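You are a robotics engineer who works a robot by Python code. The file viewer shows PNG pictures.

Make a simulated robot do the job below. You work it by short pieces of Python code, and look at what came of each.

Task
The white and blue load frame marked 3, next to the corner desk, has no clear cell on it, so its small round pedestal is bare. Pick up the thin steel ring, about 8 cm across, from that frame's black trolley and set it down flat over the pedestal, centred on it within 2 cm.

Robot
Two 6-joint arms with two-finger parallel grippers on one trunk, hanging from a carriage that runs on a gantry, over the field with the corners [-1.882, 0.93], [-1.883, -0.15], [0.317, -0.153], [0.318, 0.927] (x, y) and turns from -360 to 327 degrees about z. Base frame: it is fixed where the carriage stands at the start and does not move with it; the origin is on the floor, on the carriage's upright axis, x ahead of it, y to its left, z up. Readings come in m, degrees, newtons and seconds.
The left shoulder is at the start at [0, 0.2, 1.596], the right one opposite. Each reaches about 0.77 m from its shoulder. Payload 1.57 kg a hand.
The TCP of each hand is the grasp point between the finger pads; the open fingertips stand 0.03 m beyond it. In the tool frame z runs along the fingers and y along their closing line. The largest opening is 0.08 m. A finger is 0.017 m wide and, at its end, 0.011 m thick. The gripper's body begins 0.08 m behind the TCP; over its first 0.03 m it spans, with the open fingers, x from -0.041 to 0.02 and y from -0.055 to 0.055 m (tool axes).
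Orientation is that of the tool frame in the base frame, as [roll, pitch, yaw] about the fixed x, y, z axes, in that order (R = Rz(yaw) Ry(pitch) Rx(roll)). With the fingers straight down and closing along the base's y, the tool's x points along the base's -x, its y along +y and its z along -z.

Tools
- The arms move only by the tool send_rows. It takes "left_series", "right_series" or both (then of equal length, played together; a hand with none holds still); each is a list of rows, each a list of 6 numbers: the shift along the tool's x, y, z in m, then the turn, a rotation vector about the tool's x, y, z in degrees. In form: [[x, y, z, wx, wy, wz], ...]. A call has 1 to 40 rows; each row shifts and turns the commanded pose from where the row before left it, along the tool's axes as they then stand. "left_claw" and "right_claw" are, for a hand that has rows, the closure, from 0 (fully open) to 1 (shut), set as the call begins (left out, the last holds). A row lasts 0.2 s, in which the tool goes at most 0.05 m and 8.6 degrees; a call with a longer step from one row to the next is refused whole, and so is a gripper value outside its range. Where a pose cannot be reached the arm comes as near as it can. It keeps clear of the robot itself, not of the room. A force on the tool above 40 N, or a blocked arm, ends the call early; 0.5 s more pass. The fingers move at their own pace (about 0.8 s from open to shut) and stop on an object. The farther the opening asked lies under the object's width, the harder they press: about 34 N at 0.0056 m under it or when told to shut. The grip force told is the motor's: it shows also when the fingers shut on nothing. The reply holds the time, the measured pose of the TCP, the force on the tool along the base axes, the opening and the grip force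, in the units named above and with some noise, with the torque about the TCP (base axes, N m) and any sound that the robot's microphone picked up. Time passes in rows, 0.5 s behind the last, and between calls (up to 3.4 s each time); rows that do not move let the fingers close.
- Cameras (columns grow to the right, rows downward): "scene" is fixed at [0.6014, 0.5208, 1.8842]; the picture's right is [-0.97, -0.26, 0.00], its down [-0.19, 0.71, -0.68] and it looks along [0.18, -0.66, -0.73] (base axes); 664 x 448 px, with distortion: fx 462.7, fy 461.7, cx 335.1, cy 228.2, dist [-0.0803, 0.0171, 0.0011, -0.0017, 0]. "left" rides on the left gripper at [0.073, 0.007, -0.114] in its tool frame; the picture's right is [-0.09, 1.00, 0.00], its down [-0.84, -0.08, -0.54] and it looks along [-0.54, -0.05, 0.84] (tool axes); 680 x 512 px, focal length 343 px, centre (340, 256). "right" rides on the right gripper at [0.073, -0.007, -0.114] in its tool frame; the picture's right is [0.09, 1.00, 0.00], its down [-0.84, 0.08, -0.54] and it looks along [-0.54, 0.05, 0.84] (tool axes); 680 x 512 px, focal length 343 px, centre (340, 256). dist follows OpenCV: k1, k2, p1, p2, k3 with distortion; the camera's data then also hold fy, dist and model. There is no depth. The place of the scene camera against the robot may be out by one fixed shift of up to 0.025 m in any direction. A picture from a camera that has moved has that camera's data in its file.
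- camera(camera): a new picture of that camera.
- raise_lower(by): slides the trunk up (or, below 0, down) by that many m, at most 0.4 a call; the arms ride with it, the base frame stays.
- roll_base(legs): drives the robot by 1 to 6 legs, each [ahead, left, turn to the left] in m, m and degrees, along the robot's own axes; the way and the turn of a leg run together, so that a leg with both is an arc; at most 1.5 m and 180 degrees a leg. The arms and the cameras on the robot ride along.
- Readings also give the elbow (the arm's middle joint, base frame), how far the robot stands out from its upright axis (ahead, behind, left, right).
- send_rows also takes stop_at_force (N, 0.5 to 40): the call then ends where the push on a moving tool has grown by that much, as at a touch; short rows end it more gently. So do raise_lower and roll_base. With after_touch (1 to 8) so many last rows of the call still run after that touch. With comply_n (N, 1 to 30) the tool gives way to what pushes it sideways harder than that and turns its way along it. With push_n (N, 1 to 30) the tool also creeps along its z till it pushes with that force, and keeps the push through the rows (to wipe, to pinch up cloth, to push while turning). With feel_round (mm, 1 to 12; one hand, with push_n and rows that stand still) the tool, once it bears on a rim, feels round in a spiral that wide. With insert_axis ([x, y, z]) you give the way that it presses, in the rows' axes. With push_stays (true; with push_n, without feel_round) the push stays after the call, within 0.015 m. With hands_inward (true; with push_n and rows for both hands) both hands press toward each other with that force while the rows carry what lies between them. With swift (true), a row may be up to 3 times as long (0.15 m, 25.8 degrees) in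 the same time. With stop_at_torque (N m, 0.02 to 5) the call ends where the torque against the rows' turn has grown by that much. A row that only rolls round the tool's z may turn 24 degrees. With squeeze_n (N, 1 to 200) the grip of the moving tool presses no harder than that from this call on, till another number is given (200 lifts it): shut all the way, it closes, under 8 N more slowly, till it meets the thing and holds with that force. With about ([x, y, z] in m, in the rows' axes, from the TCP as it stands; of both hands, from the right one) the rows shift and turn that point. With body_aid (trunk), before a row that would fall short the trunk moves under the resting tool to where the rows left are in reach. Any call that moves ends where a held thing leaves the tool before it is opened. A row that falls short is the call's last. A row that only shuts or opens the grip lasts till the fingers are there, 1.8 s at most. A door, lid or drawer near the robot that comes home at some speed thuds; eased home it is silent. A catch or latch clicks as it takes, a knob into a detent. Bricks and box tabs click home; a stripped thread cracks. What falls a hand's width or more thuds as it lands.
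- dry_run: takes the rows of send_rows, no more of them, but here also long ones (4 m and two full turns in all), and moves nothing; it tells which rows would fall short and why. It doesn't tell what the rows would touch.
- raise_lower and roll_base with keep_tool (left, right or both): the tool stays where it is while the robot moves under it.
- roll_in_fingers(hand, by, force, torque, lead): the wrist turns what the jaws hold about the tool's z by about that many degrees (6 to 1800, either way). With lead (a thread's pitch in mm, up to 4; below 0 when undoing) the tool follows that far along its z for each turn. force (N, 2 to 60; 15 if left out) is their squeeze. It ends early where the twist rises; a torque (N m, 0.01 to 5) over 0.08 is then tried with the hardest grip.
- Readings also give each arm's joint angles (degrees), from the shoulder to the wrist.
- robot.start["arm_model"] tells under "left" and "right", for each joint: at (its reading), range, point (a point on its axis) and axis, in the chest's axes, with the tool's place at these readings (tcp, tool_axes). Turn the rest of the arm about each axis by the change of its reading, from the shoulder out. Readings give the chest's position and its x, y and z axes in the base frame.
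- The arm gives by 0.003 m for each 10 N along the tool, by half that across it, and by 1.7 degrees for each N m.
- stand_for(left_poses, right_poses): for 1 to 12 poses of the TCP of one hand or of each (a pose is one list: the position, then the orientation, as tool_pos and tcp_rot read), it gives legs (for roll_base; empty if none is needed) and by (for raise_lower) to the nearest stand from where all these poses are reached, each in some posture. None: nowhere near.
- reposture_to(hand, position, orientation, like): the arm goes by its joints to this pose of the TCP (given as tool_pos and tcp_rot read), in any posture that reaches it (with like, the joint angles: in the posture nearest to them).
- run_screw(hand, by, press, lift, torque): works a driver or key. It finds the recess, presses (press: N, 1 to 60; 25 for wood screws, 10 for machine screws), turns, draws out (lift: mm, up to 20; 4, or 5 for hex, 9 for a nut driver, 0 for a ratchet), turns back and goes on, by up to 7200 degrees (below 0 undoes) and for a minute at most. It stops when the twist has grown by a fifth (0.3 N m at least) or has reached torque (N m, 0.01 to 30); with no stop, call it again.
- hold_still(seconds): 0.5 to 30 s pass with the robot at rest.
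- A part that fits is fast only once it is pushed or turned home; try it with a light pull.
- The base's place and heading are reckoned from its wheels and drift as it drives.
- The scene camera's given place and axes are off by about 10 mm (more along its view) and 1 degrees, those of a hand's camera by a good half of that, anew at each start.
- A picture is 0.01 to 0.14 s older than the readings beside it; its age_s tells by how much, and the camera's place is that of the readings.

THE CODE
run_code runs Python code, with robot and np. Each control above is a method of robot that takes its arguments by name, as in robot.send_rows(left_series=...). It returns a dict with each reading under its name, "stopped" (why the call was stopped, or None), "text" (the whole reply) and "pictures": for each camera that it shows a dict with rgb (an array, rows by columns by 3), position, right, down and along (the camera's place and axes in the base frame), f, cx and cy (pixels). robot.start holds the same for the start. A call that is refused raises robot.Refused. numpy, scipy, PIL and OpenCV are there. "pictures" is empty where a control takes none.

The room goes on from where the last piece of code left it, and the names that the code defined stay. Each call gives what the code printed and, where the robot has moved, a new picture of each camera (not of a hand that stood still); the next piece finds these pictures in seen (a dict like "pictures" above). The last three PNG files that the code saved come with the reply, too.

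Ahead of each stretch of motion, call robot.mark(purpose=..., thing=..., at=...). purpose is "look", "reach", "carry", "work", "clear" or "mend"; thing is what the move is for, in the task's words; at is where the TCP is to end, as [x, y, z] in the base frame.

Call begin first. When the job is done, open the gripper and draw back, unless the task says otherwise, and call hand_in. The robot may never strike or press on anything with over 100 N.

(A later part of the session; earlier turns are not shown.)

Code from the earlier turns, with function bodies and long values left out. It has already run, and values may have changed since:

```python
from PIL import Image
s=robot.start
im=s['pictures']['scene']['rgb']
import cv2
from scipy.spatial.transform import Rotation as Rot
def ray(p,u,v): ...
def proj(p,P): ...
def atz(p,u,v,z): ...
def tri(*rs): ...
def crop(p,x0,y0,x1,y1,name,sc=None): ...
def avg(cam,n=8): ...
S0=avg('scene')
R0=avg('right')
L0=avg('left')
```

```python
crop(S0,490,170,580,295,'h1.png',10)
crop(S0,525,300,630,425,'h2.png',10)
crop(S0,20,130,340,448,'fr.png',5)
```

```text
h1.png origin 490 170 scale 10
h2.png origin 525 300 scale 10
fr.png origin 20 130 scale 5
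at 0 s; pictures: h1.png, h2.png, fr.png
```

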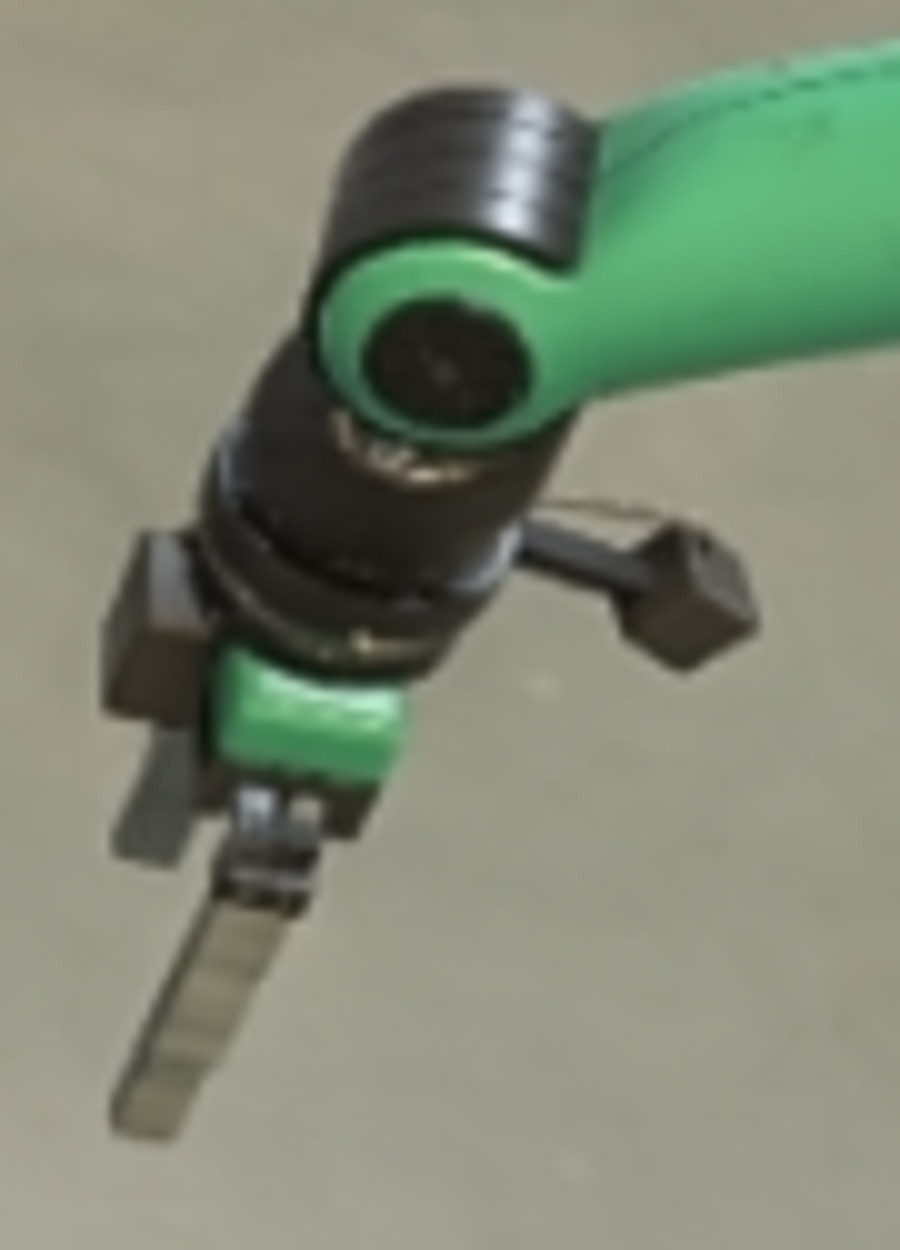

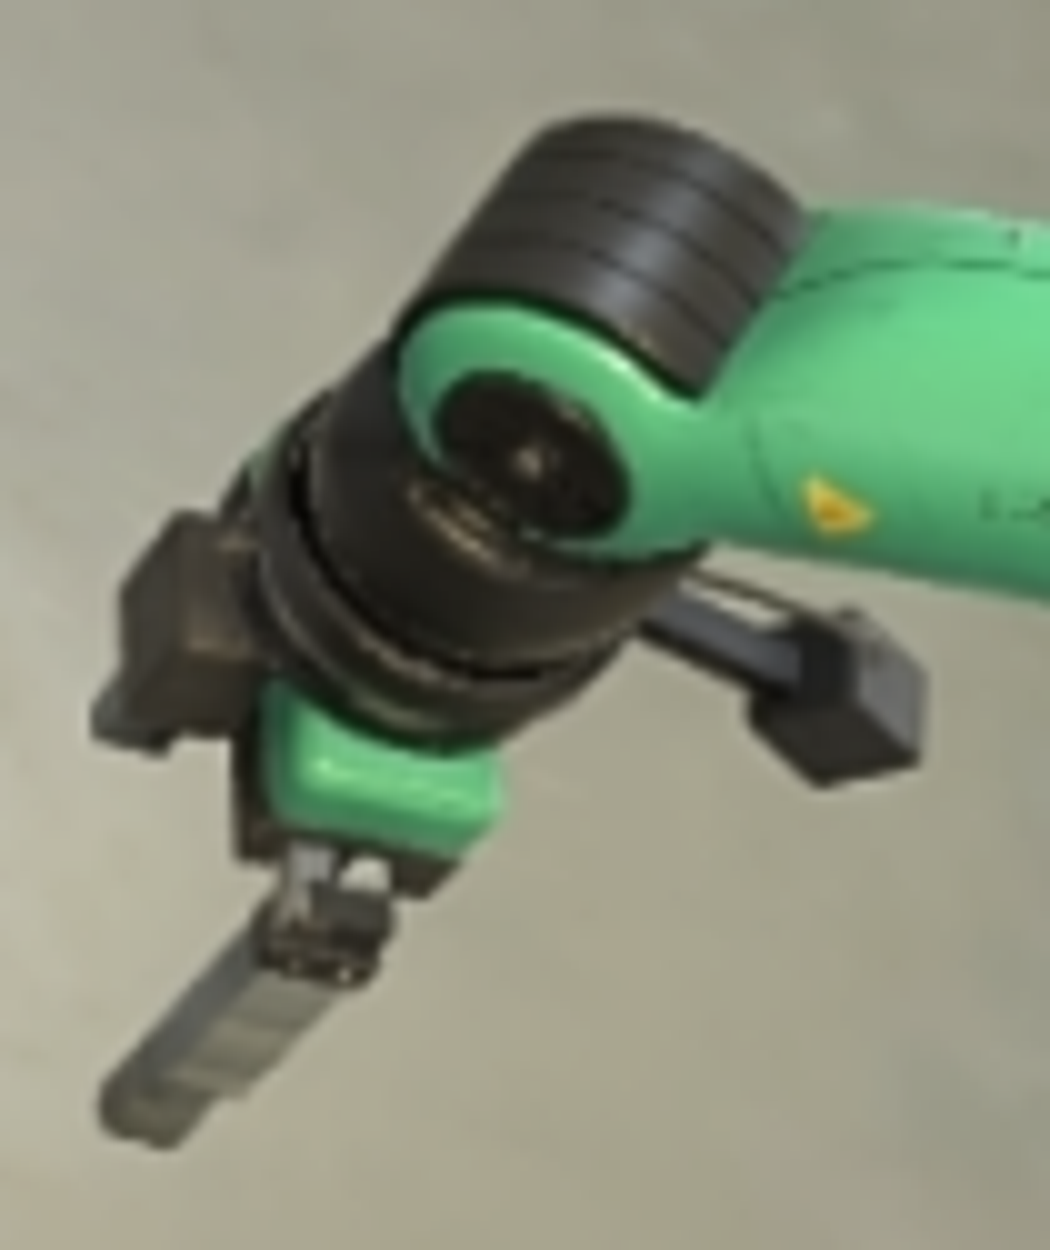

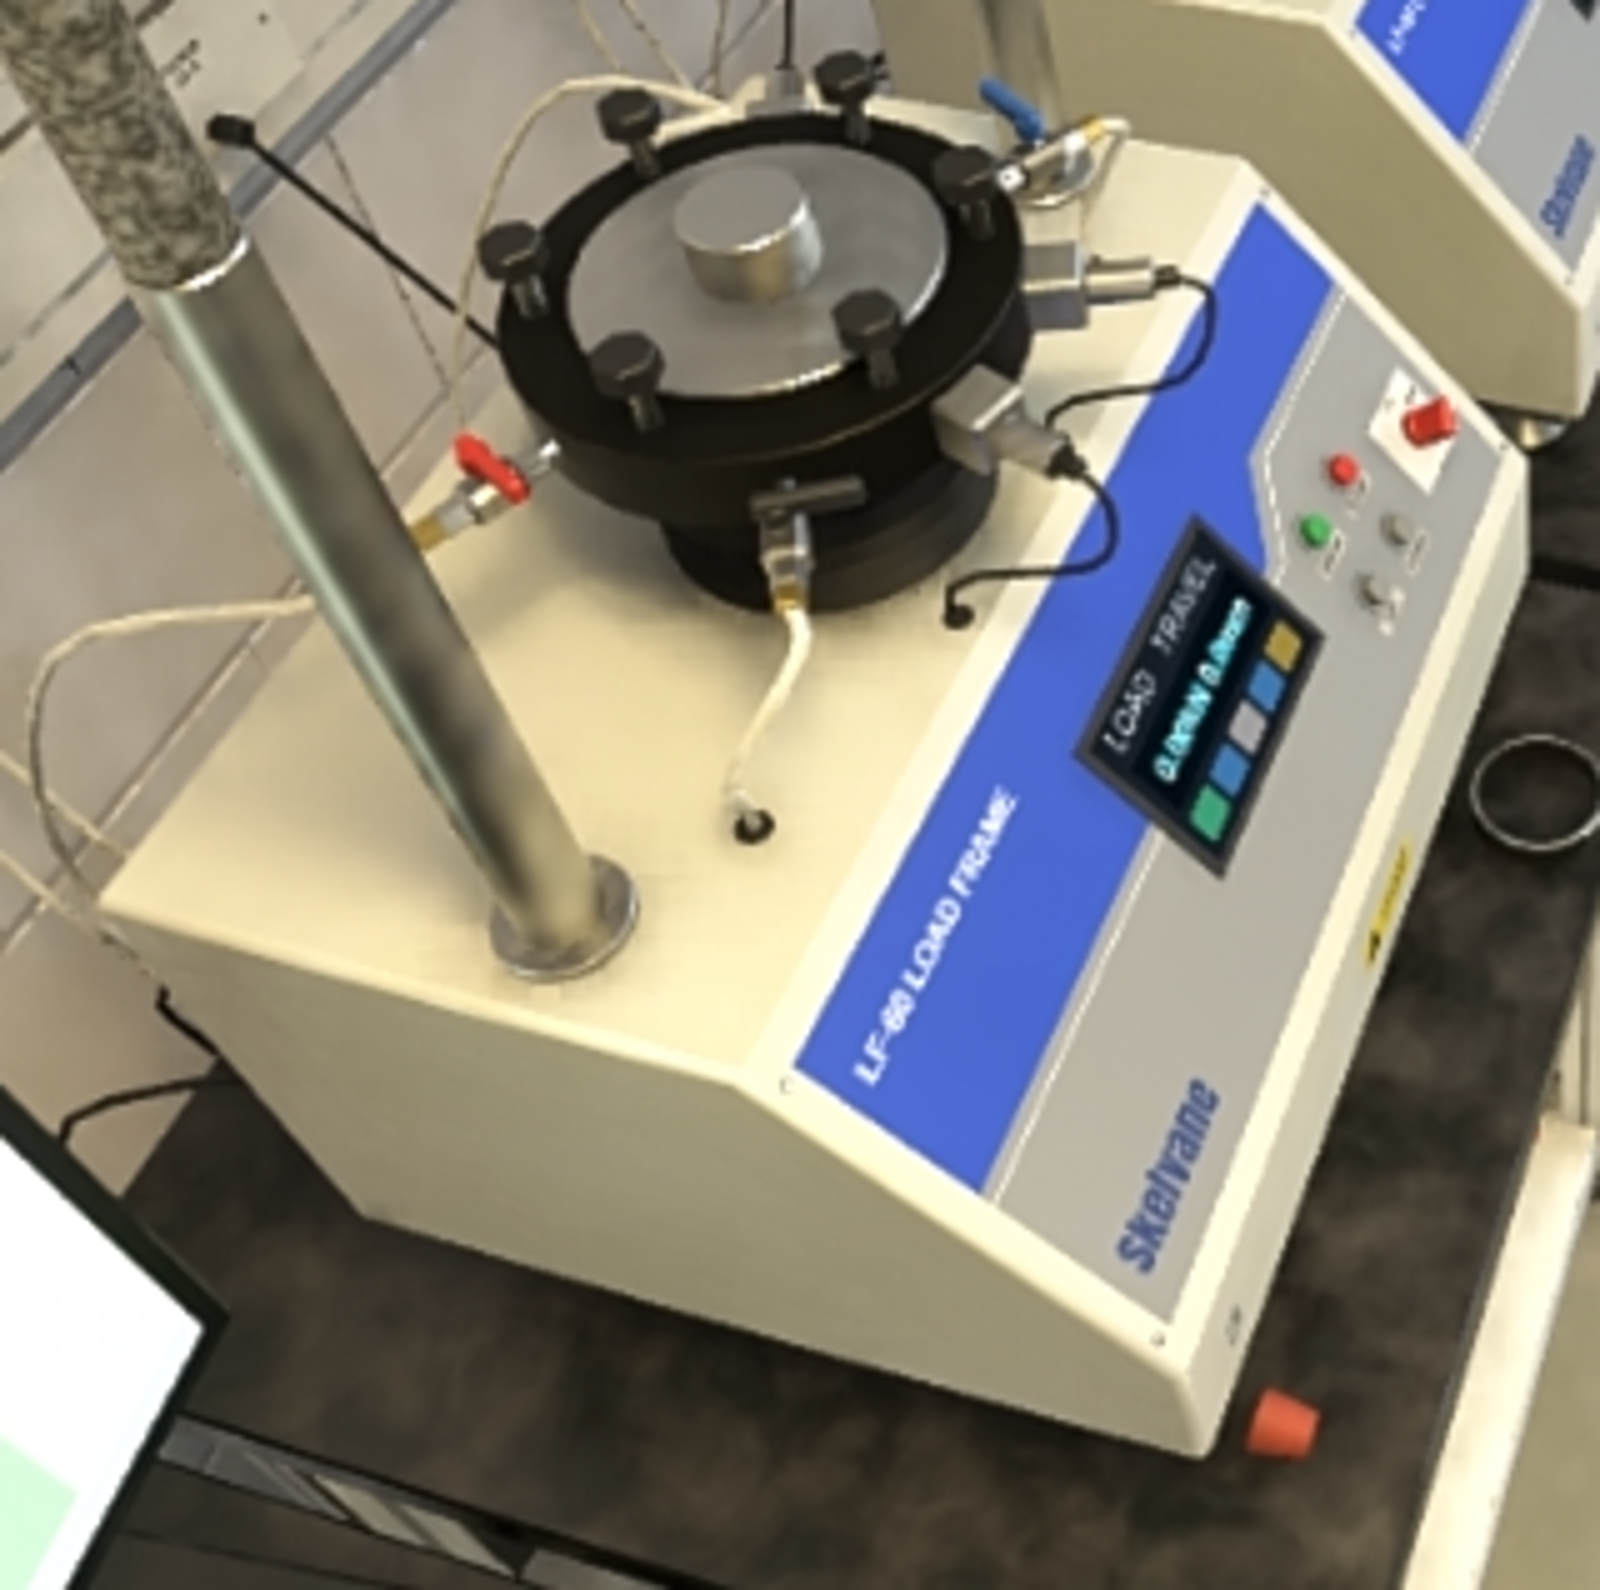

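```python
from scipy.optimize import least_squares
def cp(x0,y0,sc): return lambda X,Y:(x0+(X+.5)/sc-.5,y0+(Y+.5)/sc-.5)
fl=lambda X,Y:(679-((X+.5)/2.5-.5),511-((Y+.5)/2.5-.5))
h1=cp(490,170,10);h2=cp(525,300,10);fr=cp(20,130,5);sl=cp(240,180,5)
def adj(p,d):
    q=dict(p);Rm=Rot.from_rotvec(d[3:6]).as_matrix()
    q['position']=p['position']+d[:3]
    for k in('right','down','along'): q[k]=Rm@p[k]
    return q
def Rof(rot): return Rot.from_euler('xyz',rot,degrees=True).as_matrix()
pL,RL=np.array(s['left_tool_pos']),Rof(s['left_tcp_rot']);pR,RR=np.array(s['right_tool_pos']),Rof(s['right_tcp_rot'])
feat=[{'R':fl(1120,312),'S':sl(622,338)},{'R':fl(1112,355),'S':sl(617,368)},
{'R':fl(1597,838),'L':fl(1668,625),'S':sl(738,236)},
{'R':fl(445,1062),'L':fl(708,1020)},{'R':fl(120,1205),'L':fl(418,1225)},
{'R':fl(855,603),'L':fl(1028,505)},{'R':fl(1484,650),'L':fl(1585,460)},{'R':fl(905,470),'L':fl(1085,363)},{'R':fl(1612,517),'L':fl(1693,320)}]
cams={'S':S0,'R':R0,'L':L0}
P0=[tri(*[ray(cams[c],*uv) for c,uv in f.items()])[0] for f in feat]
def res(x):
    C={c:adj(cams[c],x[6*i:6*i+6]) for i,c in enumerate('SRL')}
    w=x[18];r=[x[:3]/0.016,x[3:6]/0.012,x[6:9]/0.005,x[9:12]/0.008,x[12:15]/0.005,x[15:18]/0.008,[(w-0.035)/0.01]]
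    for f,P in zip(feat,x[19:].reshape(-1,3)):
        for c,uv in f.items(): r.append((proj(C[c],P)[0]-uv)/1.0)
    r.append((proj(C['S'],pR+RR@[0,0.048,0.029])[0]-h1(142,1135))/1.2)
    r.append((proj(C['S'],pR+RR@[0,-0.04,0.03])[0]-h1(143,860))/1.)
    r.append((proj(C['S'],pL+RL@[0,0.048,0.029])[0]-h2(138,1140))/1.2)
    r.append((proj(C['S'],pL+RL@[0,-0.04,0.03])[0]-h2(128,745))/1.)
    r.append((proj(C['S'],pR+RR@[0,0,-0.225]+w*np.array([.179,.984,0]))[0]-h1(445,366))/.7)
    r.append((proj(C['S'],pL+RL@[0,0,-0.225]+w*np.array([.519,.855,0]))[0]-h2(531,458))/.7)
    for c,p,Rm,pts in(('R',pR,RR,[(617,758),(635,683),(1076,797),(1072,720)]),('L',pL,RL,[(633,802),(637,727),(1057,757),(1038,688)])):
        for t,uv in zip([(.0085,.04,.03),(-.0085,.04,.03),(.0085,-.04,.03),(-.0085,-.04,.03)],pts):
            r.append((proj(C[c],p+Rm@t)[0]-fl(*uv))/1.5)
    return np.concatenate(r)
x0=np.r_[np.zeros(18),0.035,np.ravel(P0)]
sol=least_squares(res,x0);x=sol.x
print(x[:18].reshape(3,6),x[18]);print(x[19:].reshape(-1,3));print(sol.fun.round(1))
dS=x[:6].copy();SC=adj(S0,dS);RC=adj(R0,x[6:12]);LC=adj(L0,x[12:18])
zt=x[21]
print('ring',[atz(SC,327.5,288.2,zt+h) for h in(0.015,0.02,0.025)],np.linalg.norm(atz(SC,314,288,zt+.02)-atz(SC,341.3,289,zt+.02)))
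print('ring front bottom',atz(RC,*fl(815,262),zt))
for nm,uv in dict(fb=(1205,1455),rb=(365,1215)).items(): print(nm,atz(SC,*fr(*uv),zt+0.025))
```

```text
[[ 0.0105  0.0158 -0.0099  0.0035  0.0104 -0.0103]
 [ 0.0053 -0.0005 -0.0051  0.0031 -0.0015  0.0003]
 [-0.0015 -0.0006  0.004   0.002  -0.0043 -0.0074]] 0.03384343923891856
[[ 0.7474 -0.3921  0.7619]
 [ 0.7496 -0.3957  0.7291]
 [ 0.7434 -1.1481  0.0691]
 [ 0.3749  0.181   0.0434]
 [ 0.2173  0.4662  0.0403]
 [ 0.8384 -0.2278  0.3149]
 [ 0.8328 -0.8897  0.3228]
 [ 0.8915 -0.2717  0.4691]
 [ 0.8925 -0.9369  0.4683]]
[ 0.7  1.  -0.6  0.3  0.9 -0.9  1.1 -0.1 -1.   0.4 -0.2  0.  -0.3 -0.1
  0.8  0.3 -0.5 -0.9 -0.1 -0.2  0.1  0.   0.5 -0.   0.   0.   0.1  0.2
 -0.  -0.  -0.1  0.  -0.5 -0.  -0.1  0.   0.1 -0.  -0.   0.   0.   0.
  0.1 -0.  -0.1  0.   0.2 -0.1 -0.2 -0.1 -0.3  0.1  0.3 -0.  -0.2  0.1
  0.2  0.2 -0.6  0.4  0.6  0.2 -0.7  0.2  1.2  0.  -0.6 -0.6  0.1  0.1
 -1.2 -0.9  1.   0.3 -1.2  0.5  1.6 -0.1 -0.3  0.1  1.3 -0.1 -1.6  0.1
  0.6]
ring [array([ 0.8151, -0.2038,  0.7769]), array([ 0.8142, -0.2004,  0.7819]), array([ 0.8133, -0.197 ,  0.7869])] 0.07811480803330217
ring front bottom [ 0.7802 -0.2058  0.7619]
fb [0.8657 0.2053 0.7869]
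rb [1.3158 0.2067 0.7869]
at 0 s; pictures: none, as the robot has not moved
```

```python
def aty(p,u,v,y):
    o,d=ray(p,u,v);return o+d*(y-o[1])/d[1]
for nm,uv in dict(top_back=(100,905),top_front=(735,1080),front_knee=(1185,1378)).items(): print(nm,aty(SC,*fr(*uv),0.206))
ztop=aty(SC,*fr(735,1080),0.206)[2]
c1=atz(SC,*fr(565,918),ztop+0.005);c2=atz(SC,*fr(1048,172),ztop+0.005)
print('cols',c1,c2,(c1+c2)/2,'far corner',atz(SC,*fr(1243,158),ztop))
yc=(c1+c2)[1]/2
pt=aty(SC,*fr(741,207),yc);print('ped top',pt,np.linalg.norm(atz(SC,*fr(673,217),pt[2])-atz(SC,*fr(808,197),pt[2])))
pb=aty(SC,*fr(757,262),yc);print('plate',pb,np.linalg.norm(atz(SC,*fr(567,300),pb[2])-atz(SC,*fr(947,238),pb[2])))
for z in (pt[2]-0.01,pt[2]):
    K=np.array([atz(SC,*fr(*uv),z) for uv in[(627,107),(843,70),(965,168),(866,313),(628,355),(511,243)]]);print(K,K.mean(0),np.linalg.norm(K-K.mean(0),axis=1))
for z in(1.4,1.5,1.6,1.65):print(z,proj(SC,[pt[0],pt[1],z]),proj(SC,[c1[0],c1[1],z]),proj(SC,[c2[0],c2[1],z]))
for z in(0.9,1.0,1.1):print('chair',z,atz(SC,*sl(1020,1062),z),atz(SC,*sl(1400,1335),z))
print('chair knee',tri(ray(RC,*fl(312,780)),ray(LC,*fl(707,690))),tri(ray(RC,*fl(35,1090)),ray(LC,*fl(553,1015))))
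```

```text
top_back [1.3161 0.206  1.0741]
top_front [1.0225 0.206  1.0744]
front_knee [0.8628 0.206  0.885 ]
cols [1.1211 0.1613 1.0794] [ 1.1176 -0.3202  1.0794] [ 1.1194 -0.0795  1.0794] far corner [ 1.0233 -0.3635  1.0744]
ped top [ 1.1211 -0.0795  1.2537] 0.05486186515407386
plate [ 1.1222 -0.0795  1.223 ] 0.15773533120276267
[[ 1.2121 -0.1378  1.2437]
 [ 1.1309 -0.1859  1.2437]
 [ 1.0485 -0.1366  1.2437]
 [ 1.0485 -0.0434  1.2437]
 [ 1.1293  0.0027  1.2437]
 [ 1.2121 -0.0446  1.2437]] [ 1.1302 -0.0909  1.2437] [0.0943 0.0949 0.0937 0.0945 0.0936 0.0941]
[[ 1.2026 -0.1271  1.2537]
 [ 1.1226 -0.1744  1.2537]
 [ 1.0415 -0.1259  1.2537]
 [ 1.0416 -0.0342  1.2537]
 [ 1.1211  0.0111  1.2537]
 [ 1.2026 -0.0354  1.2537]] [ 1.122  -0.081   1.2537] [0.0928 0.0934 0.0922 0.093  0.0921 0.0926]
1.4 [[148.1363 110.5578]] [[ 66.3417 198.4075]] [[206.8502  51.0527]]
1.5 [[132.0651  60.3533]] [[ 36.5808 145.2733]] [[197.9987   5.3329]]
1.6 [[113.3242   0.9155]] [[ 0.1429 79.0529]] [[187.9824 -47.0272]]
1.65 [[102.7441 -32.9943]] [[-21.3315  39.589 ]] [[182.463  -76.1095]]
chair 0.9 [0.4753 0.0814 0.9   ] [0.3098 0.1611 0.9   ]
chair 1.0 [0.4893 0.1281 1.    ] [0.3408 0.1997 1.    ]
chair 1.1 [0.5033 0.1748 1.1   ] [0.3718 0.2382 1.1   ]
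chair knee (array([0.494 , 0.1088, 0.5501]), [np.float64(0.00043572984841972303), np.float64(0.0004357298484198167)]) (array([0.302 , 0.2023, 0.5261]), [np.float64(0.0005175995051790368), np.float64(0.0005175995051790981)])
at 0 s; pictures: none, as the robot has not moved
```

```python
AM=s['arm_model']
def fk(side,q):
    m=AM[side];T=np.eye(4);pts=[]
    for i in range(7):
        a=np.array(m['axis'][i]);p=np.array(m['point'][i]);pts.append(T[:3,:3]@p+T[:3,3])
        if np.linalg.norm(a)<.5: continue
        Rm=Rot.from_rotvec(a/np.linalg.norm(a)*np.radians(q[i]-m['at'][i])).as_matrix()
        A=np.eye(4);A[:3,:3]=Rm;A[:3,3]=p-Rm@p;T=T@A
    return T[:3,:3]@m['tcp']+T[:3,3],T[:3,:3]@np.array(m['tool_axes']).T,np.array(pts)
def Rz(a):return Rot.from_euler('z',a,degrees=True).as_matrix()
def Rtool(tilt,yaw=0): return Rz(yaw)@Rot.from_euler('y',-tilt,degrees=True).as_matrix()@np.diag([-1.,1,-1])
def ik(side,P,Rm,base,q0=None):
    bx,by,h,z=base;B=Rz(h);Pc=B.T@(P-np.array([bx,by,z]));Rc=B.T@Rm
    idx=[0,1,3,4,5,6];rg=np.array(AM[side]['range'])[idx]
    q0=np.clip(np.array(q0 if q0 is not None else [-h,30,0,40,0,-30,0],float)[idx],rg[:,0]+.01,rg[:,1]-.01)
    def f(v):
        q=np.zeros(7);q[idx]=v;p,R_,_=fk(side,q)
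        return np.r_[p-Pc,0.2*Rot.from_matrix(R_@Rc.T).as_rotvec()]
    so=least_squares(f,q0,bounds=(rg[:,0],rg[:,1]));q=np.zeros(7);q[idx]=so.x
    return q,np.linalg.norm(so.fun)
print(Rtool(45))
for tilt in(40,45):
  Rm=Rtool(tilt)
  pk=np.array([0.82,-0.203,0.771])-0.03*Rm[:,2];pl=np.array([1.124,-0.08,1.232])-0.03*Rm[:,2]
  for h in(-35,-45,-55):
    for nm,P,z in(('pick',pk,1.40),('pre',pk+[-0.06,0,0.05],1.40),('mid',np.array([.93,-.13,1.31]),1.63),('over',pl+[0,0,.055],1.63),('place',pl,1.63)):
        q,e=ik('left',P,Rm,(0.31,-0.14,h,z));print(tilt,h,nm,q.round(0),round(e,4))
def pose(P,Rm): return [float(v) for v in np.r_[P,Rot.from_matrix(Rm).as_euler('xyz',degrees=True)]]
print(robot.stand_for(left_poses=[pose(pl,Rm),pose(pl+[0,0,.055],Rm)])['text'])
print(robot.stand_for(left_poses=[pose(pk,Rm),pose(pl,Rm),pose(pl+[0,0,.055],Rm)])['text'])
```

```text
[[-0.7071  0.      0.7071]
 [ 0.      1.      0.    ]
 [-0.7071  0.     -0.7071]]
40 -35 pick [ -9.  28.   0.  21. -59. -32.  92.] 0.0
40 -35 pre [-17.   5.   0.  71. -38. -55.  69.] 0.0037
40 -35 mid [ 13.  18.   0.  92. -16. -55.  22.] 0.0705
40 -35 over [ 24.  68.   0.  14. -10. -40.  16.] 0.0194
40 -35 place [ 24.  62.   0.  14. -11. -33.  17.] 0.0352
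40 -45 pick [  0.  13.   0.  47. -46. -39.  76.] 0.0
40 -45 pre [ -8.  -2.   0.  79. -38. -55.  69.] 0.0082
40 -45 mid [ 25.  10.   0. 102. -14. -55.  19.] 0.075
40 -45 over [ 36.  60.   0.  32.  -7. -52.  11.] 0.0
40 -45 place [ 36.  62.   0.  14.  -9. -36.  14.] 0.0102
40 -55 pick [ 11.   5.   0.  59. -43. -41.  72.] 0.0
40 -55 pre [  1.  -9.   0.  86. -38. -55.  69.] 0.0091
40 -55 mid [ 38.   4.   0. 109. -12. -55.  16.] 0.0768
40 -55 over [ 49.  55.   0.  41.  -5. -55.   8.] 0.0189
40 -55 place [ 49.  50.   0.  39.  -5. -50.   8.] 0.0
45 -35 pick [-11.  29.   0.  14. -76. -31. 110.] 0.0039
45 -35 pre [-21.   5.   0.  68. -46. -54.  77.] 0.0
45 -35 mid [ 13.  17.   0.  94. -18. -55.  23.] 0.0561
45 -35 over [ 24.  66.   0.  14. -13. -35.  18.] 0.0103
45 -35 place [ 24.  60.   0.  14. -14. -28.  20.] 0.0278
45 -45 pick [ -2.  14.   0.  41. -60. -37.  91.] 0.0
45 -45 pre [-12.  -2.   0.  76. -46. -55.  78.] 0.0033
45 -45 mid [ 24.  10.   0. 103. -16. -55.  20.] 0.0602
45 -45 over [ 36.  53.   0.  44.  -8. -52.  12.] 0.0
45 -45 place [ 36.  60.   0.  14. -13. -30.  18.] 0.0022
45 -55 pick [  8.   5.   0.  54. -55. -39.  85.] 0.0
45 -55 pre [ -3.  -9.   0.  83. -46. -55.  78.] 0.0052
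45 -55 mid [ 37.   4.   0. 110. -13. -55.  17.] 0.0617
45 -55 over [ 48.  45.   0.  56.  -6. -55.   8.] 0.0122
45 -55 place [ 48.  45.   0.  47.  -6. -47.   9.] 0.0
legs: [[0.3168, 0.0001, 0.0], [0.0, 0.0, -60.0]]
by: -0.1
legs: [[0.317, 0.1501, 0.0], [0.0, 0.0, -90.0]]
by: -0.3
at 0 s; pictures: scene
```

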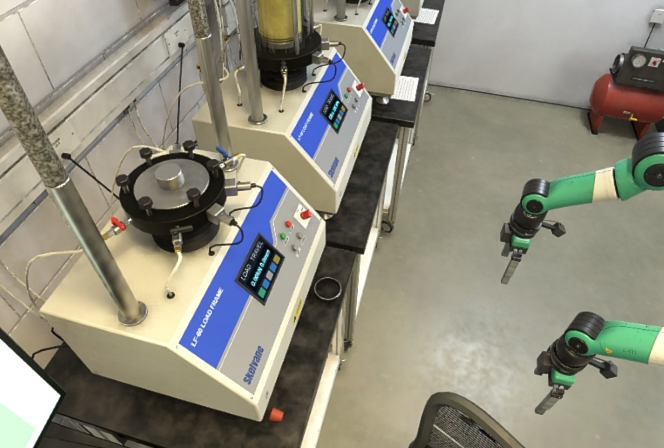

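```python
def show(r,side='left'):
    for k,v in r.items():
        if k not in('pictures','text','chest axes') and not k.startswith('right' if side=='left' else 'left'): print(k,v)
robot.mark(purpose='reach',thing='thin steel ring',at=[0.514,-0.326,0.936])
r=robot.roll_base(legs=[[0.353,0.005,-50]])
print(r['text'])
```

```text
time: 2.8
left_tool_pos: [0.5092, -0.3266, 0.9368]
left_tcp_rot: [-180.0, -0.1, 129.9]
left_ft_force: [0.5, 0.2, 0.3]
left_ft_torque: [0.0, 0.0, 0.01]
left_grip_width: 0.0802
left_finger_force: 0.0
left_joint angles: [-31.3, 24.4, 0.0, 27.3, 0.0, -51.7, 31.3]
left_elbow: [0.4863, -0.1649, 1.3318]
right_tool_pos: [0.3376, -0.5886, 0.9738]
right_tcp_rot: [-180.0, 0.1, 129.9]
right_ft_force: [0.1, 0.2, 0.3]
right_ft_torque: [0.01, -0.01, 0.02]
right_grip_width: 0.0802
right_finger_force: 0.0
right_joint angles: [10.3, 33.6, 0.0, 21.4, 0.0, -55.0, -10.3]
right_elbow: [0.2531, -0.4373, 1.3614]
trunk travel left (down, up): [-0.595, 0.041]
robot x, y, heading: [0.3113, -0.1445, -50.1]
stands out: [0.407, 0.094, 0.286, 0.321]
chest position: [0.3094, -0.1385, 1.5962]
chest axes: [[0.6416, -0.767, 0.0], [0.767, 0.6416, 0.0], [0.0, 0.0, 1.0]]
at 3 s; pictures: scene, right, left
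```

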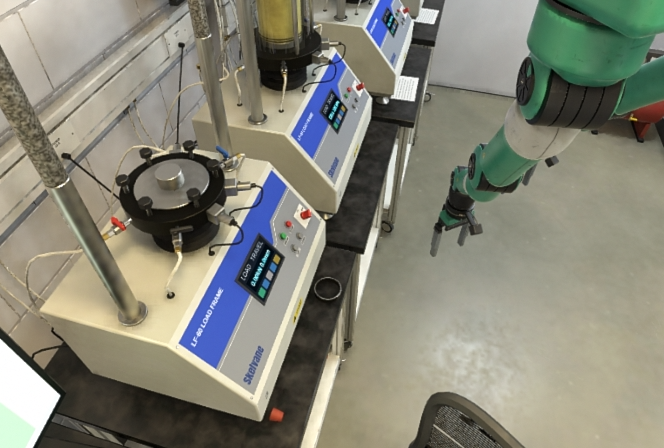

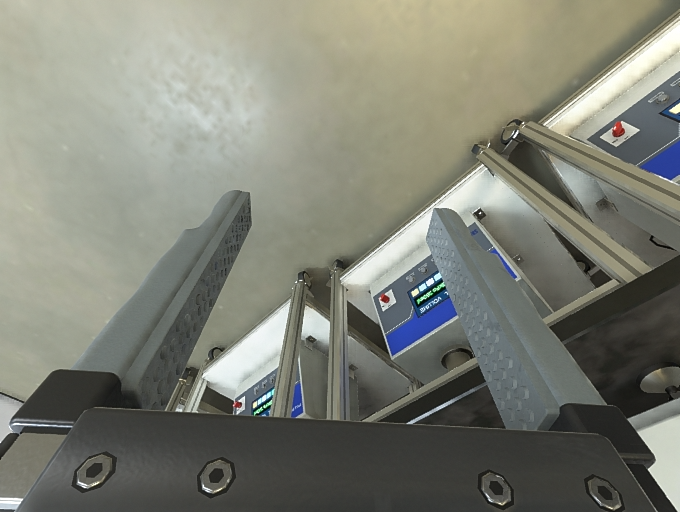

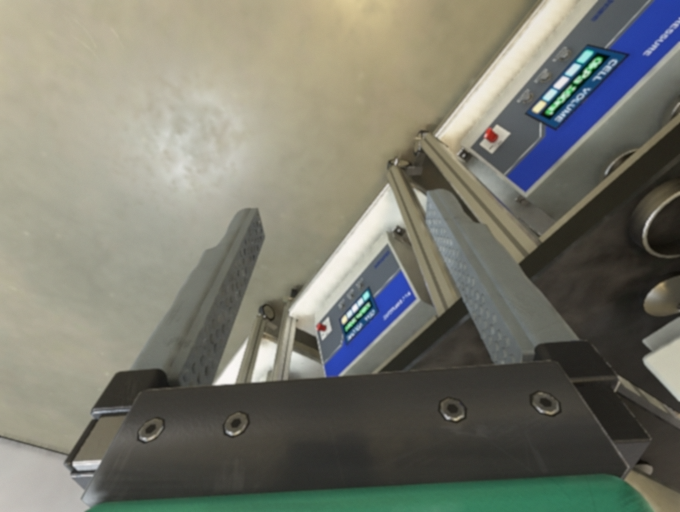

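```python
r1=r;S1=avg('scene');L1=avg('left');R1=avg('right')
def circ(c,rad,n=90):
    a=np.linspace(0,2*np.pi,n,endpoint=False);return np.array(c)+np.c_[rad*np.cos(a),rad*np.sin(a),0*a]
def over(p,cam,box,sets,name,sc=None,flip=False):
    x0,y0,x1,y1=box;sc=sc or max(1,int(1200/max(x1-x0,y1-y0)))
    im=cv2.resize(p['rgb'][y0:y1,x0:x1],None,fx=sc,fy=sc,interpolation=cv2.INTER_CUBIC)
    for P,col in zip(sets,[(255,0,0),(0,255,0),(0,128,255),(255,255,0),(255,0,255),(0,255,255)]*3):
        for u,v in proj(cam,P): cv2.circle(im,(int(round((u-x0+.5)*sc-.5)),int(round((v-y0+.5)*sc-.5))),2,col,-1)
    Image.fromarray(im[::-1,::-1] if flip else im).save(name)
# left camera in the tool frame, as fitted
camT={'position':RL.T@(LC['position']-pL),**{k:RL.T@LC[k] for k in('right','down','along')}}
print(camT)
def lcam(P,Rm,ct=None):
    ct=ct or camT
    return dict(f=342.8,cx=340.,cy=256.,position=P+Rm@ct['position'],**{k:Rm@ct[k] for k in('right','down','along')})
def PR(r):return np.array(r['left_tool_pos']),Rof(r['left_tcp_rot'])
rc=np.array([0.8155,-0.201,0.782])
over(L1,lcam(*PR(r1)),(560,140,680,340),[circ(rc,0.039),circ(rc-[0,0,.02],.039)],'o1.png')
P1,Rm1=PR(r1)
over(S1,SC,(410,180,500,270),[np.array([P1+Rm1@[a,b,.03] for a in(-.0085,.0085) for b in(-.04,.04)])],'o2.png')
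from scipy.spatial.transform import Slerp
def rows_of(poses):
    out=[]
    for (p0,Ra),(p1,Rb) in zip(poses[:-1],poses[1:]):
        out.append([float(v) for v in np.r_[Ra.T@(p1-p0),Rot.from_matrix(Ra.T@Rb).as_rotvec(degrees=True)]])
    return out
def ease(n):
    t=np.linspace(0,1,n+1);return 0.35*t+0.65*(3*t**2-2*t**3)
def line(p0,Ra,p1,Rb,n):
    sl_=Slerp([0,1],Rot.from_matrix([Ra,Rb]))
    return [(p0+(p1-p0)*t,sl_(min(t,1)).as_matrix()) for t in ease(n)]
base=[0.3094,-0.1385,-50.1]
Rg=Rtool(47,-12)
tipg=np.array([0.818,-0.202,0.771]);Pg=tipg-0.03*Rg[:,2]
Ppre=Pg+Rz(-12)@[-0.04,0,0.035]
for z in(1.38,1.40,1.41):print(z,ik('left',Pg,Rg,base+[z]),ik('left',Ppre,Rg,base+[z]))
path=line(P1,Rm1,Ppre+[0,0,0.196],Rg,12);q=np.array(r1['left_joint angles'])
for p,Rm in path:
    q,e=ik('left',p,Rm,base+[1.596],q);print(p,q.round(0),round(e,4))
print(robot.dry_run(left_series=rows_of(path))['text'])
```

```text
{'position': array([ 0.0738,  0.0059, -0.1196]), 'right': array([-0.0997,  0.9951, -0.0043]), 'down': array([-0.832 , -0.0857, -0.548 ]), 'along': array([-0.5457, -0.0512,  0.8365])}
1.38 (array([  8.6698,   0.0303,   0.    ,  64.2398, -46.7734, -29.5476,
        63.8183]), np.float64(4.258961251769956e-14)) (array([  2.9436, -10.0969,   0.    ,  84.3499, -40.444 , -40.4781,
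        58.6026]), np.float64(1.7360111800740784e-11))
1.4 (array([  8.6686,   3.2568,   0.    ,  54.2269, -57.0857, -25.343 ,
        75.4231]), np.float64(7.516346865999184e-10)) (array([  2.9427,  -8.2673,   0.    ,  77.2573, -44.9273, -36.6053,
        64.33  ]), np.float64(5.747122051617851e-12))
1.41 (array([  8.668 ,   5.3819,   0.    ,  48.1379, -64.738 , -23.4109,
        83.8213]), np.float64(2.6570802588973715e-12)) (array([  2.9422,  -7.1758,   0.    ,  73.4047, -47.7118, -34.6977,
        67.7563]), np.float64(4.367119773306729e-11))
[ 0.5092 -0.3266  0.9368] [-31.  25.   0.  26.   0. -51.  31.] 0.0
[ 0.5196 -0.3208  0.9404] [-31.  20.   0.  36.  -2. -55.  33.] 0.0014
[ 0.5356 -0.312   0.9459] [-29.  16.   0.  43.  -5. -55.  35.] 0.0079
[ 0.5561 -0.3006  0.953 ] [-27.  10.   0.  52.  -8. -55.  38.] 0.0122
[ 0.58   -0.2874  0.9612] [-24.   4.   0.  62. -12. -55.  40.] 0.0122
[ 0.6061 -0.2729  0.9702] [-21.  -0.   0.  69. -16. -55.  43.] 0.0087
[ 0.6333 -0.2579  0.9796] [-18.  -3.   0.  74. -21. -55.  45.] 0.0028
[ 0.6605 -0.2428  0.989 ] [-14.  -5.   0.  77. -25. -53.  48.] 0.0
[ 0.6866 -0.2283  0.998 ] [-10.  -7.   0.  79. -30. -49.  51.] 0.0
[ 0.7105 -0.2151  1.0063] [ -6.  -8.   0.  79. -34. -45.  55.] 0.0
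[ 0.731  -0.2038  1.0133] [ -2.  -8.   0.  79. -38. -41.  58.] 0.0
[ 0.747  -0.1949  1.0189] [  1.  -8.   0.  78. -42. -38.  62.] 0.0
[ 0.7574 -0.1891  1.0225] [  3.  -8.   0.  77. -45. -37.  64.] 0.0
left hand would fall short: row 2, 3, 4, 5 (row 2: joint 5 at its end (1 is at the shoulder); short by 0.02 m and 4.0 degrees; another posture of the arm reaches the last pose; with body_aid the robot looks for a place from which the rows are in reach)
at 3 s; pictures: scene, o1.png, o2.png
```

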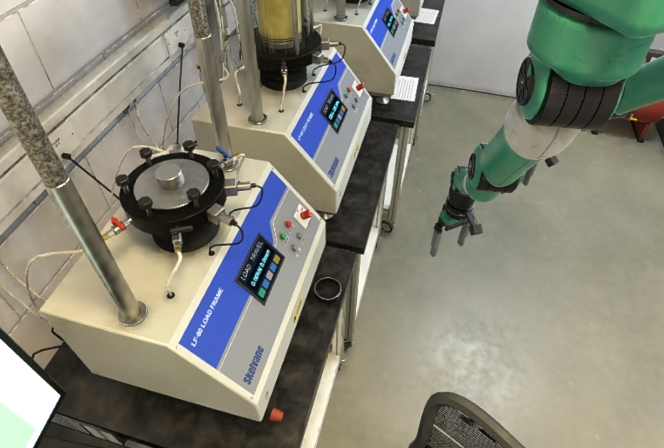

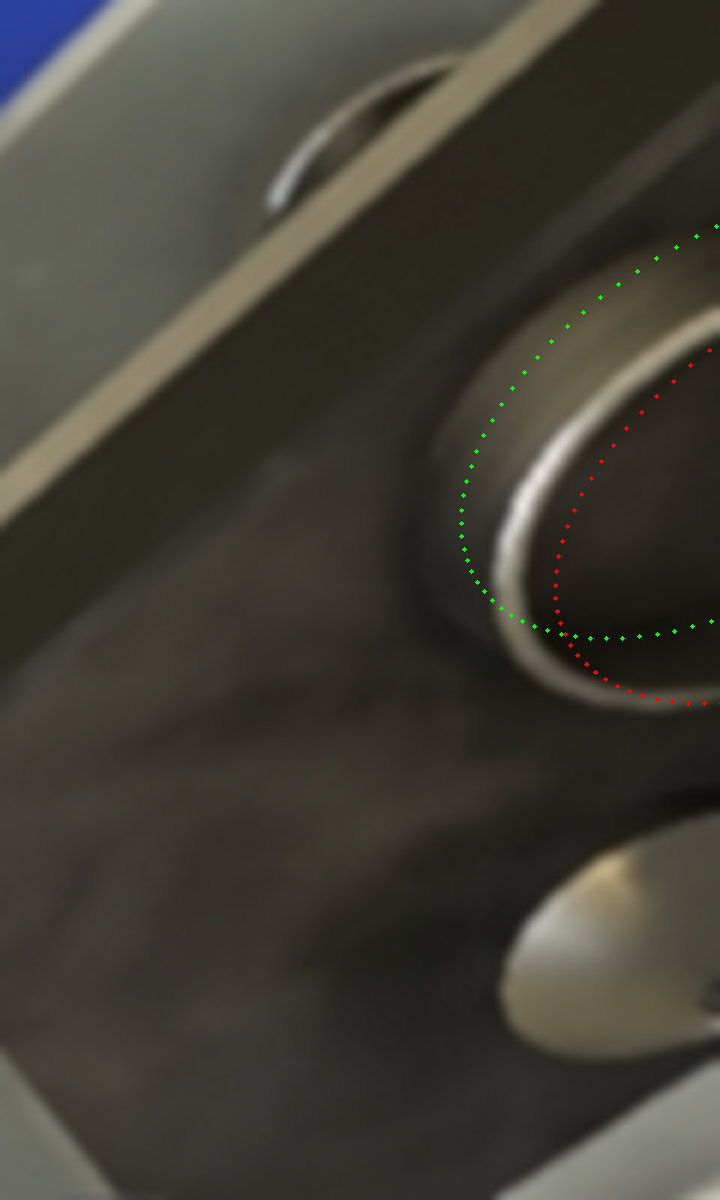

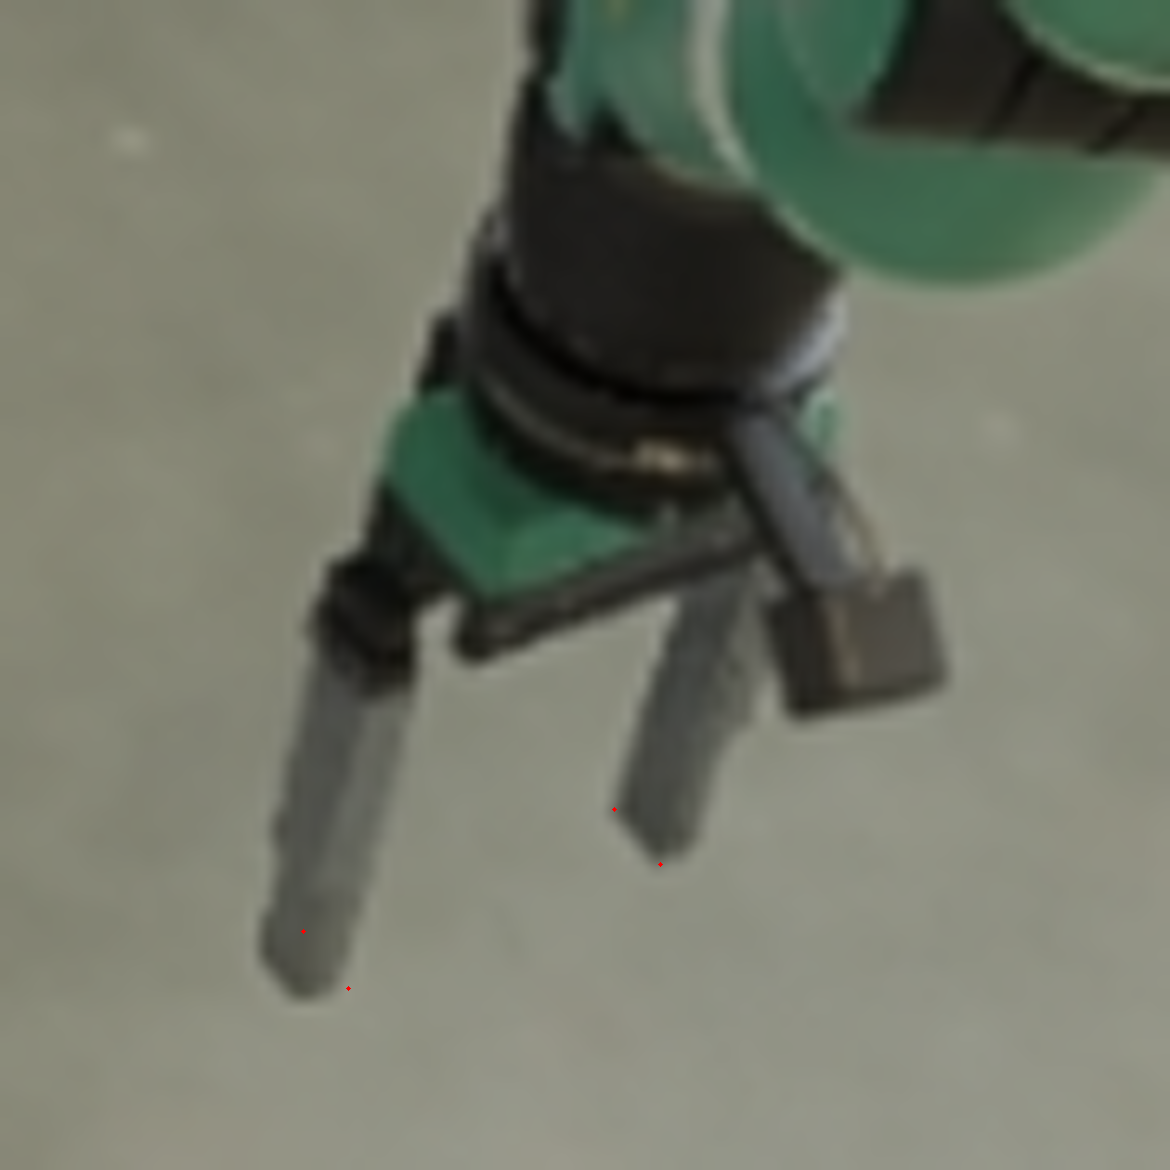

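```python
def wfk(q,b):
    p,Rm,pts=fk('left',q);B=Rz(b[2]);o=np.array([b[0],b[1],b[3]]);return o+B@p,B@Rm,o+pts@B.T
b=base+[1.596]
qa,_=ik('left',P1,Rm1,b,r1['left_joint angles']);qb,_=ik('left',Ppre+[0,0,0.196],Rg,b)
path=[wfk(qa+(qb-qa)*t,b)[:2] for t in ease(11)]
print(np.array([p for p,_ in path]))
d=robot.dry_run(left_series=rows_of(path));print(d['text'])
if 'short' not in d['text'] or 'no row' in d['text'].lower():
    robot.mark(purpose='reach',thing='thin steel ring',at=[float(v) for v in path[-1][0]])
    r=robot.send_rows(left_series=rows_of(path),left_claw=0);show(r)
```

```text
[[ 0.5092 -0.3266  0.9368]
 [ 0.5247 -0.3254  0.9352]
 [ 0.5484 -0.3224  0.9337]
 [ 0.5781 -0.3164  0.934 ]
 [ 0.6108 -0.3066  0.9372]
 [ 0.6441 -0.2927  0.9441]
 [ 0.6752 -0.2751  0.9547]
 [ 0.7023 -0.2551  0.9686]
 [ 0.7242 -0.2344  0.9842]
 [ 0.7404 -0.2152  0.9998]
 [ 0.7513 -0.1995  1.0133]
 [ 0.7574 -0.1891  1.0225]]
every row is in reach
stopped None
time 5.5
left_tool_pos [0.7588, -0.1885, 1.0222]
left_tcp_rot [-179.9, 46.8, 167.9]
left_ft_force [0.0, 0.4, 0.7]
left_ft_torque [0.02, 0.0, 0.01]
left_grip_width 0.0802
left_finger_force 0.1
left_joint angles [3.6, -8.2, 0.0, 77.3, -44.0, -36.3, 63.1]
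left_elbow [0.4546, -0.0019, 1.2921]
left joints allow a turn about the tool's z of [230.0, -110.0]
trunk travel left (down, up) [-0.595, 0.041]
robot x, y, heading [0.3116, -0.1447, -50.1]
stands out [0.407, 0.094, 0.37, 0.321]
chest position [0.3097, -0.1387, 1.5962]
at 5 s; pictures: scene, left
```

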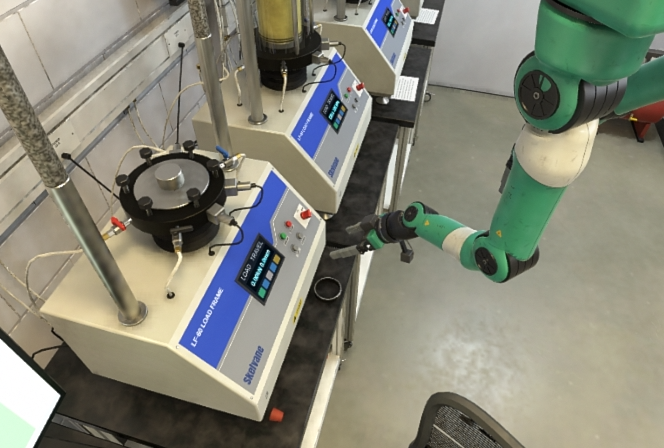

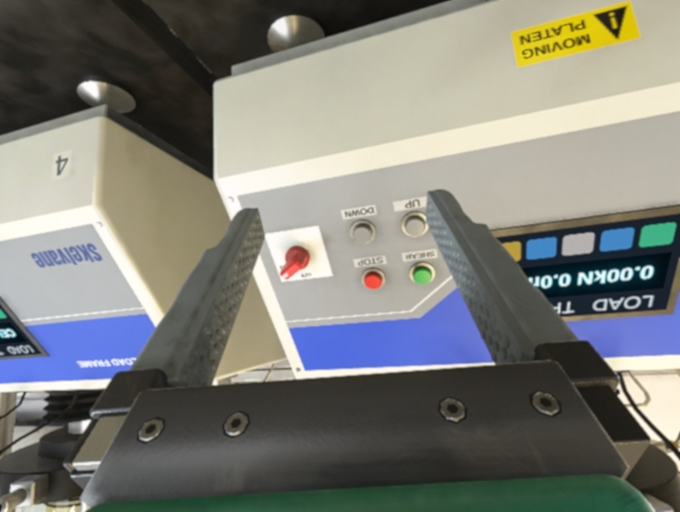

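```python
r2=r;S2=avg('scene');L2=avg('left')
robot.mark(purpose='reach',thing='thin steel ring',at=[0.7588,-0.1885,0.826])
r=robot.raise_lower(by=-0.196);show(r)
r3=r;S3=avg('scene');L3=avg('left')
Image.fromarray(L3['rgb'][::-1,::-1]).resize((1700,1280),Image.LANCZOS).save('L3big.png')
Image.fromarray(L2['rgb'][::-1,::-1]).resize((1700,1280),Image.LANCZOS).save('L2big.png')
crop(S3,290,240,410,340,'s3.png')
```

```text
stopped None
time 8.2
left_tool_pos [0.7584, -0.1898, 0.827]
left_tcp_rot [179.9, 46.8, 167.8]
left_ft_force [0.4, -0.5, 0.3]
left_ft_torque [-0.03, -0.02, -0.02]
left_grip_width 0.0802
left_finger_force 0.1
left_joint angles [3.4, -8.2, 0.0, 77.5, -44.1, -36.6, 63.2]
left_elbow [0.4552, -0.0028, 1.0962]
trunk travel left (down, up) [-0.399, 0.237]
robot x, y, heading [0.3116, -0.1447, -50.1]
stands out [0.407, 0.094, 0.37, 0.321]
chest position [0.3088, -0.1395, 1.3986]
s3.png origin 290 240 scale 10
at 8 s; pictures: scene, right, left, L3big.png, L2big.png, s3.png
```

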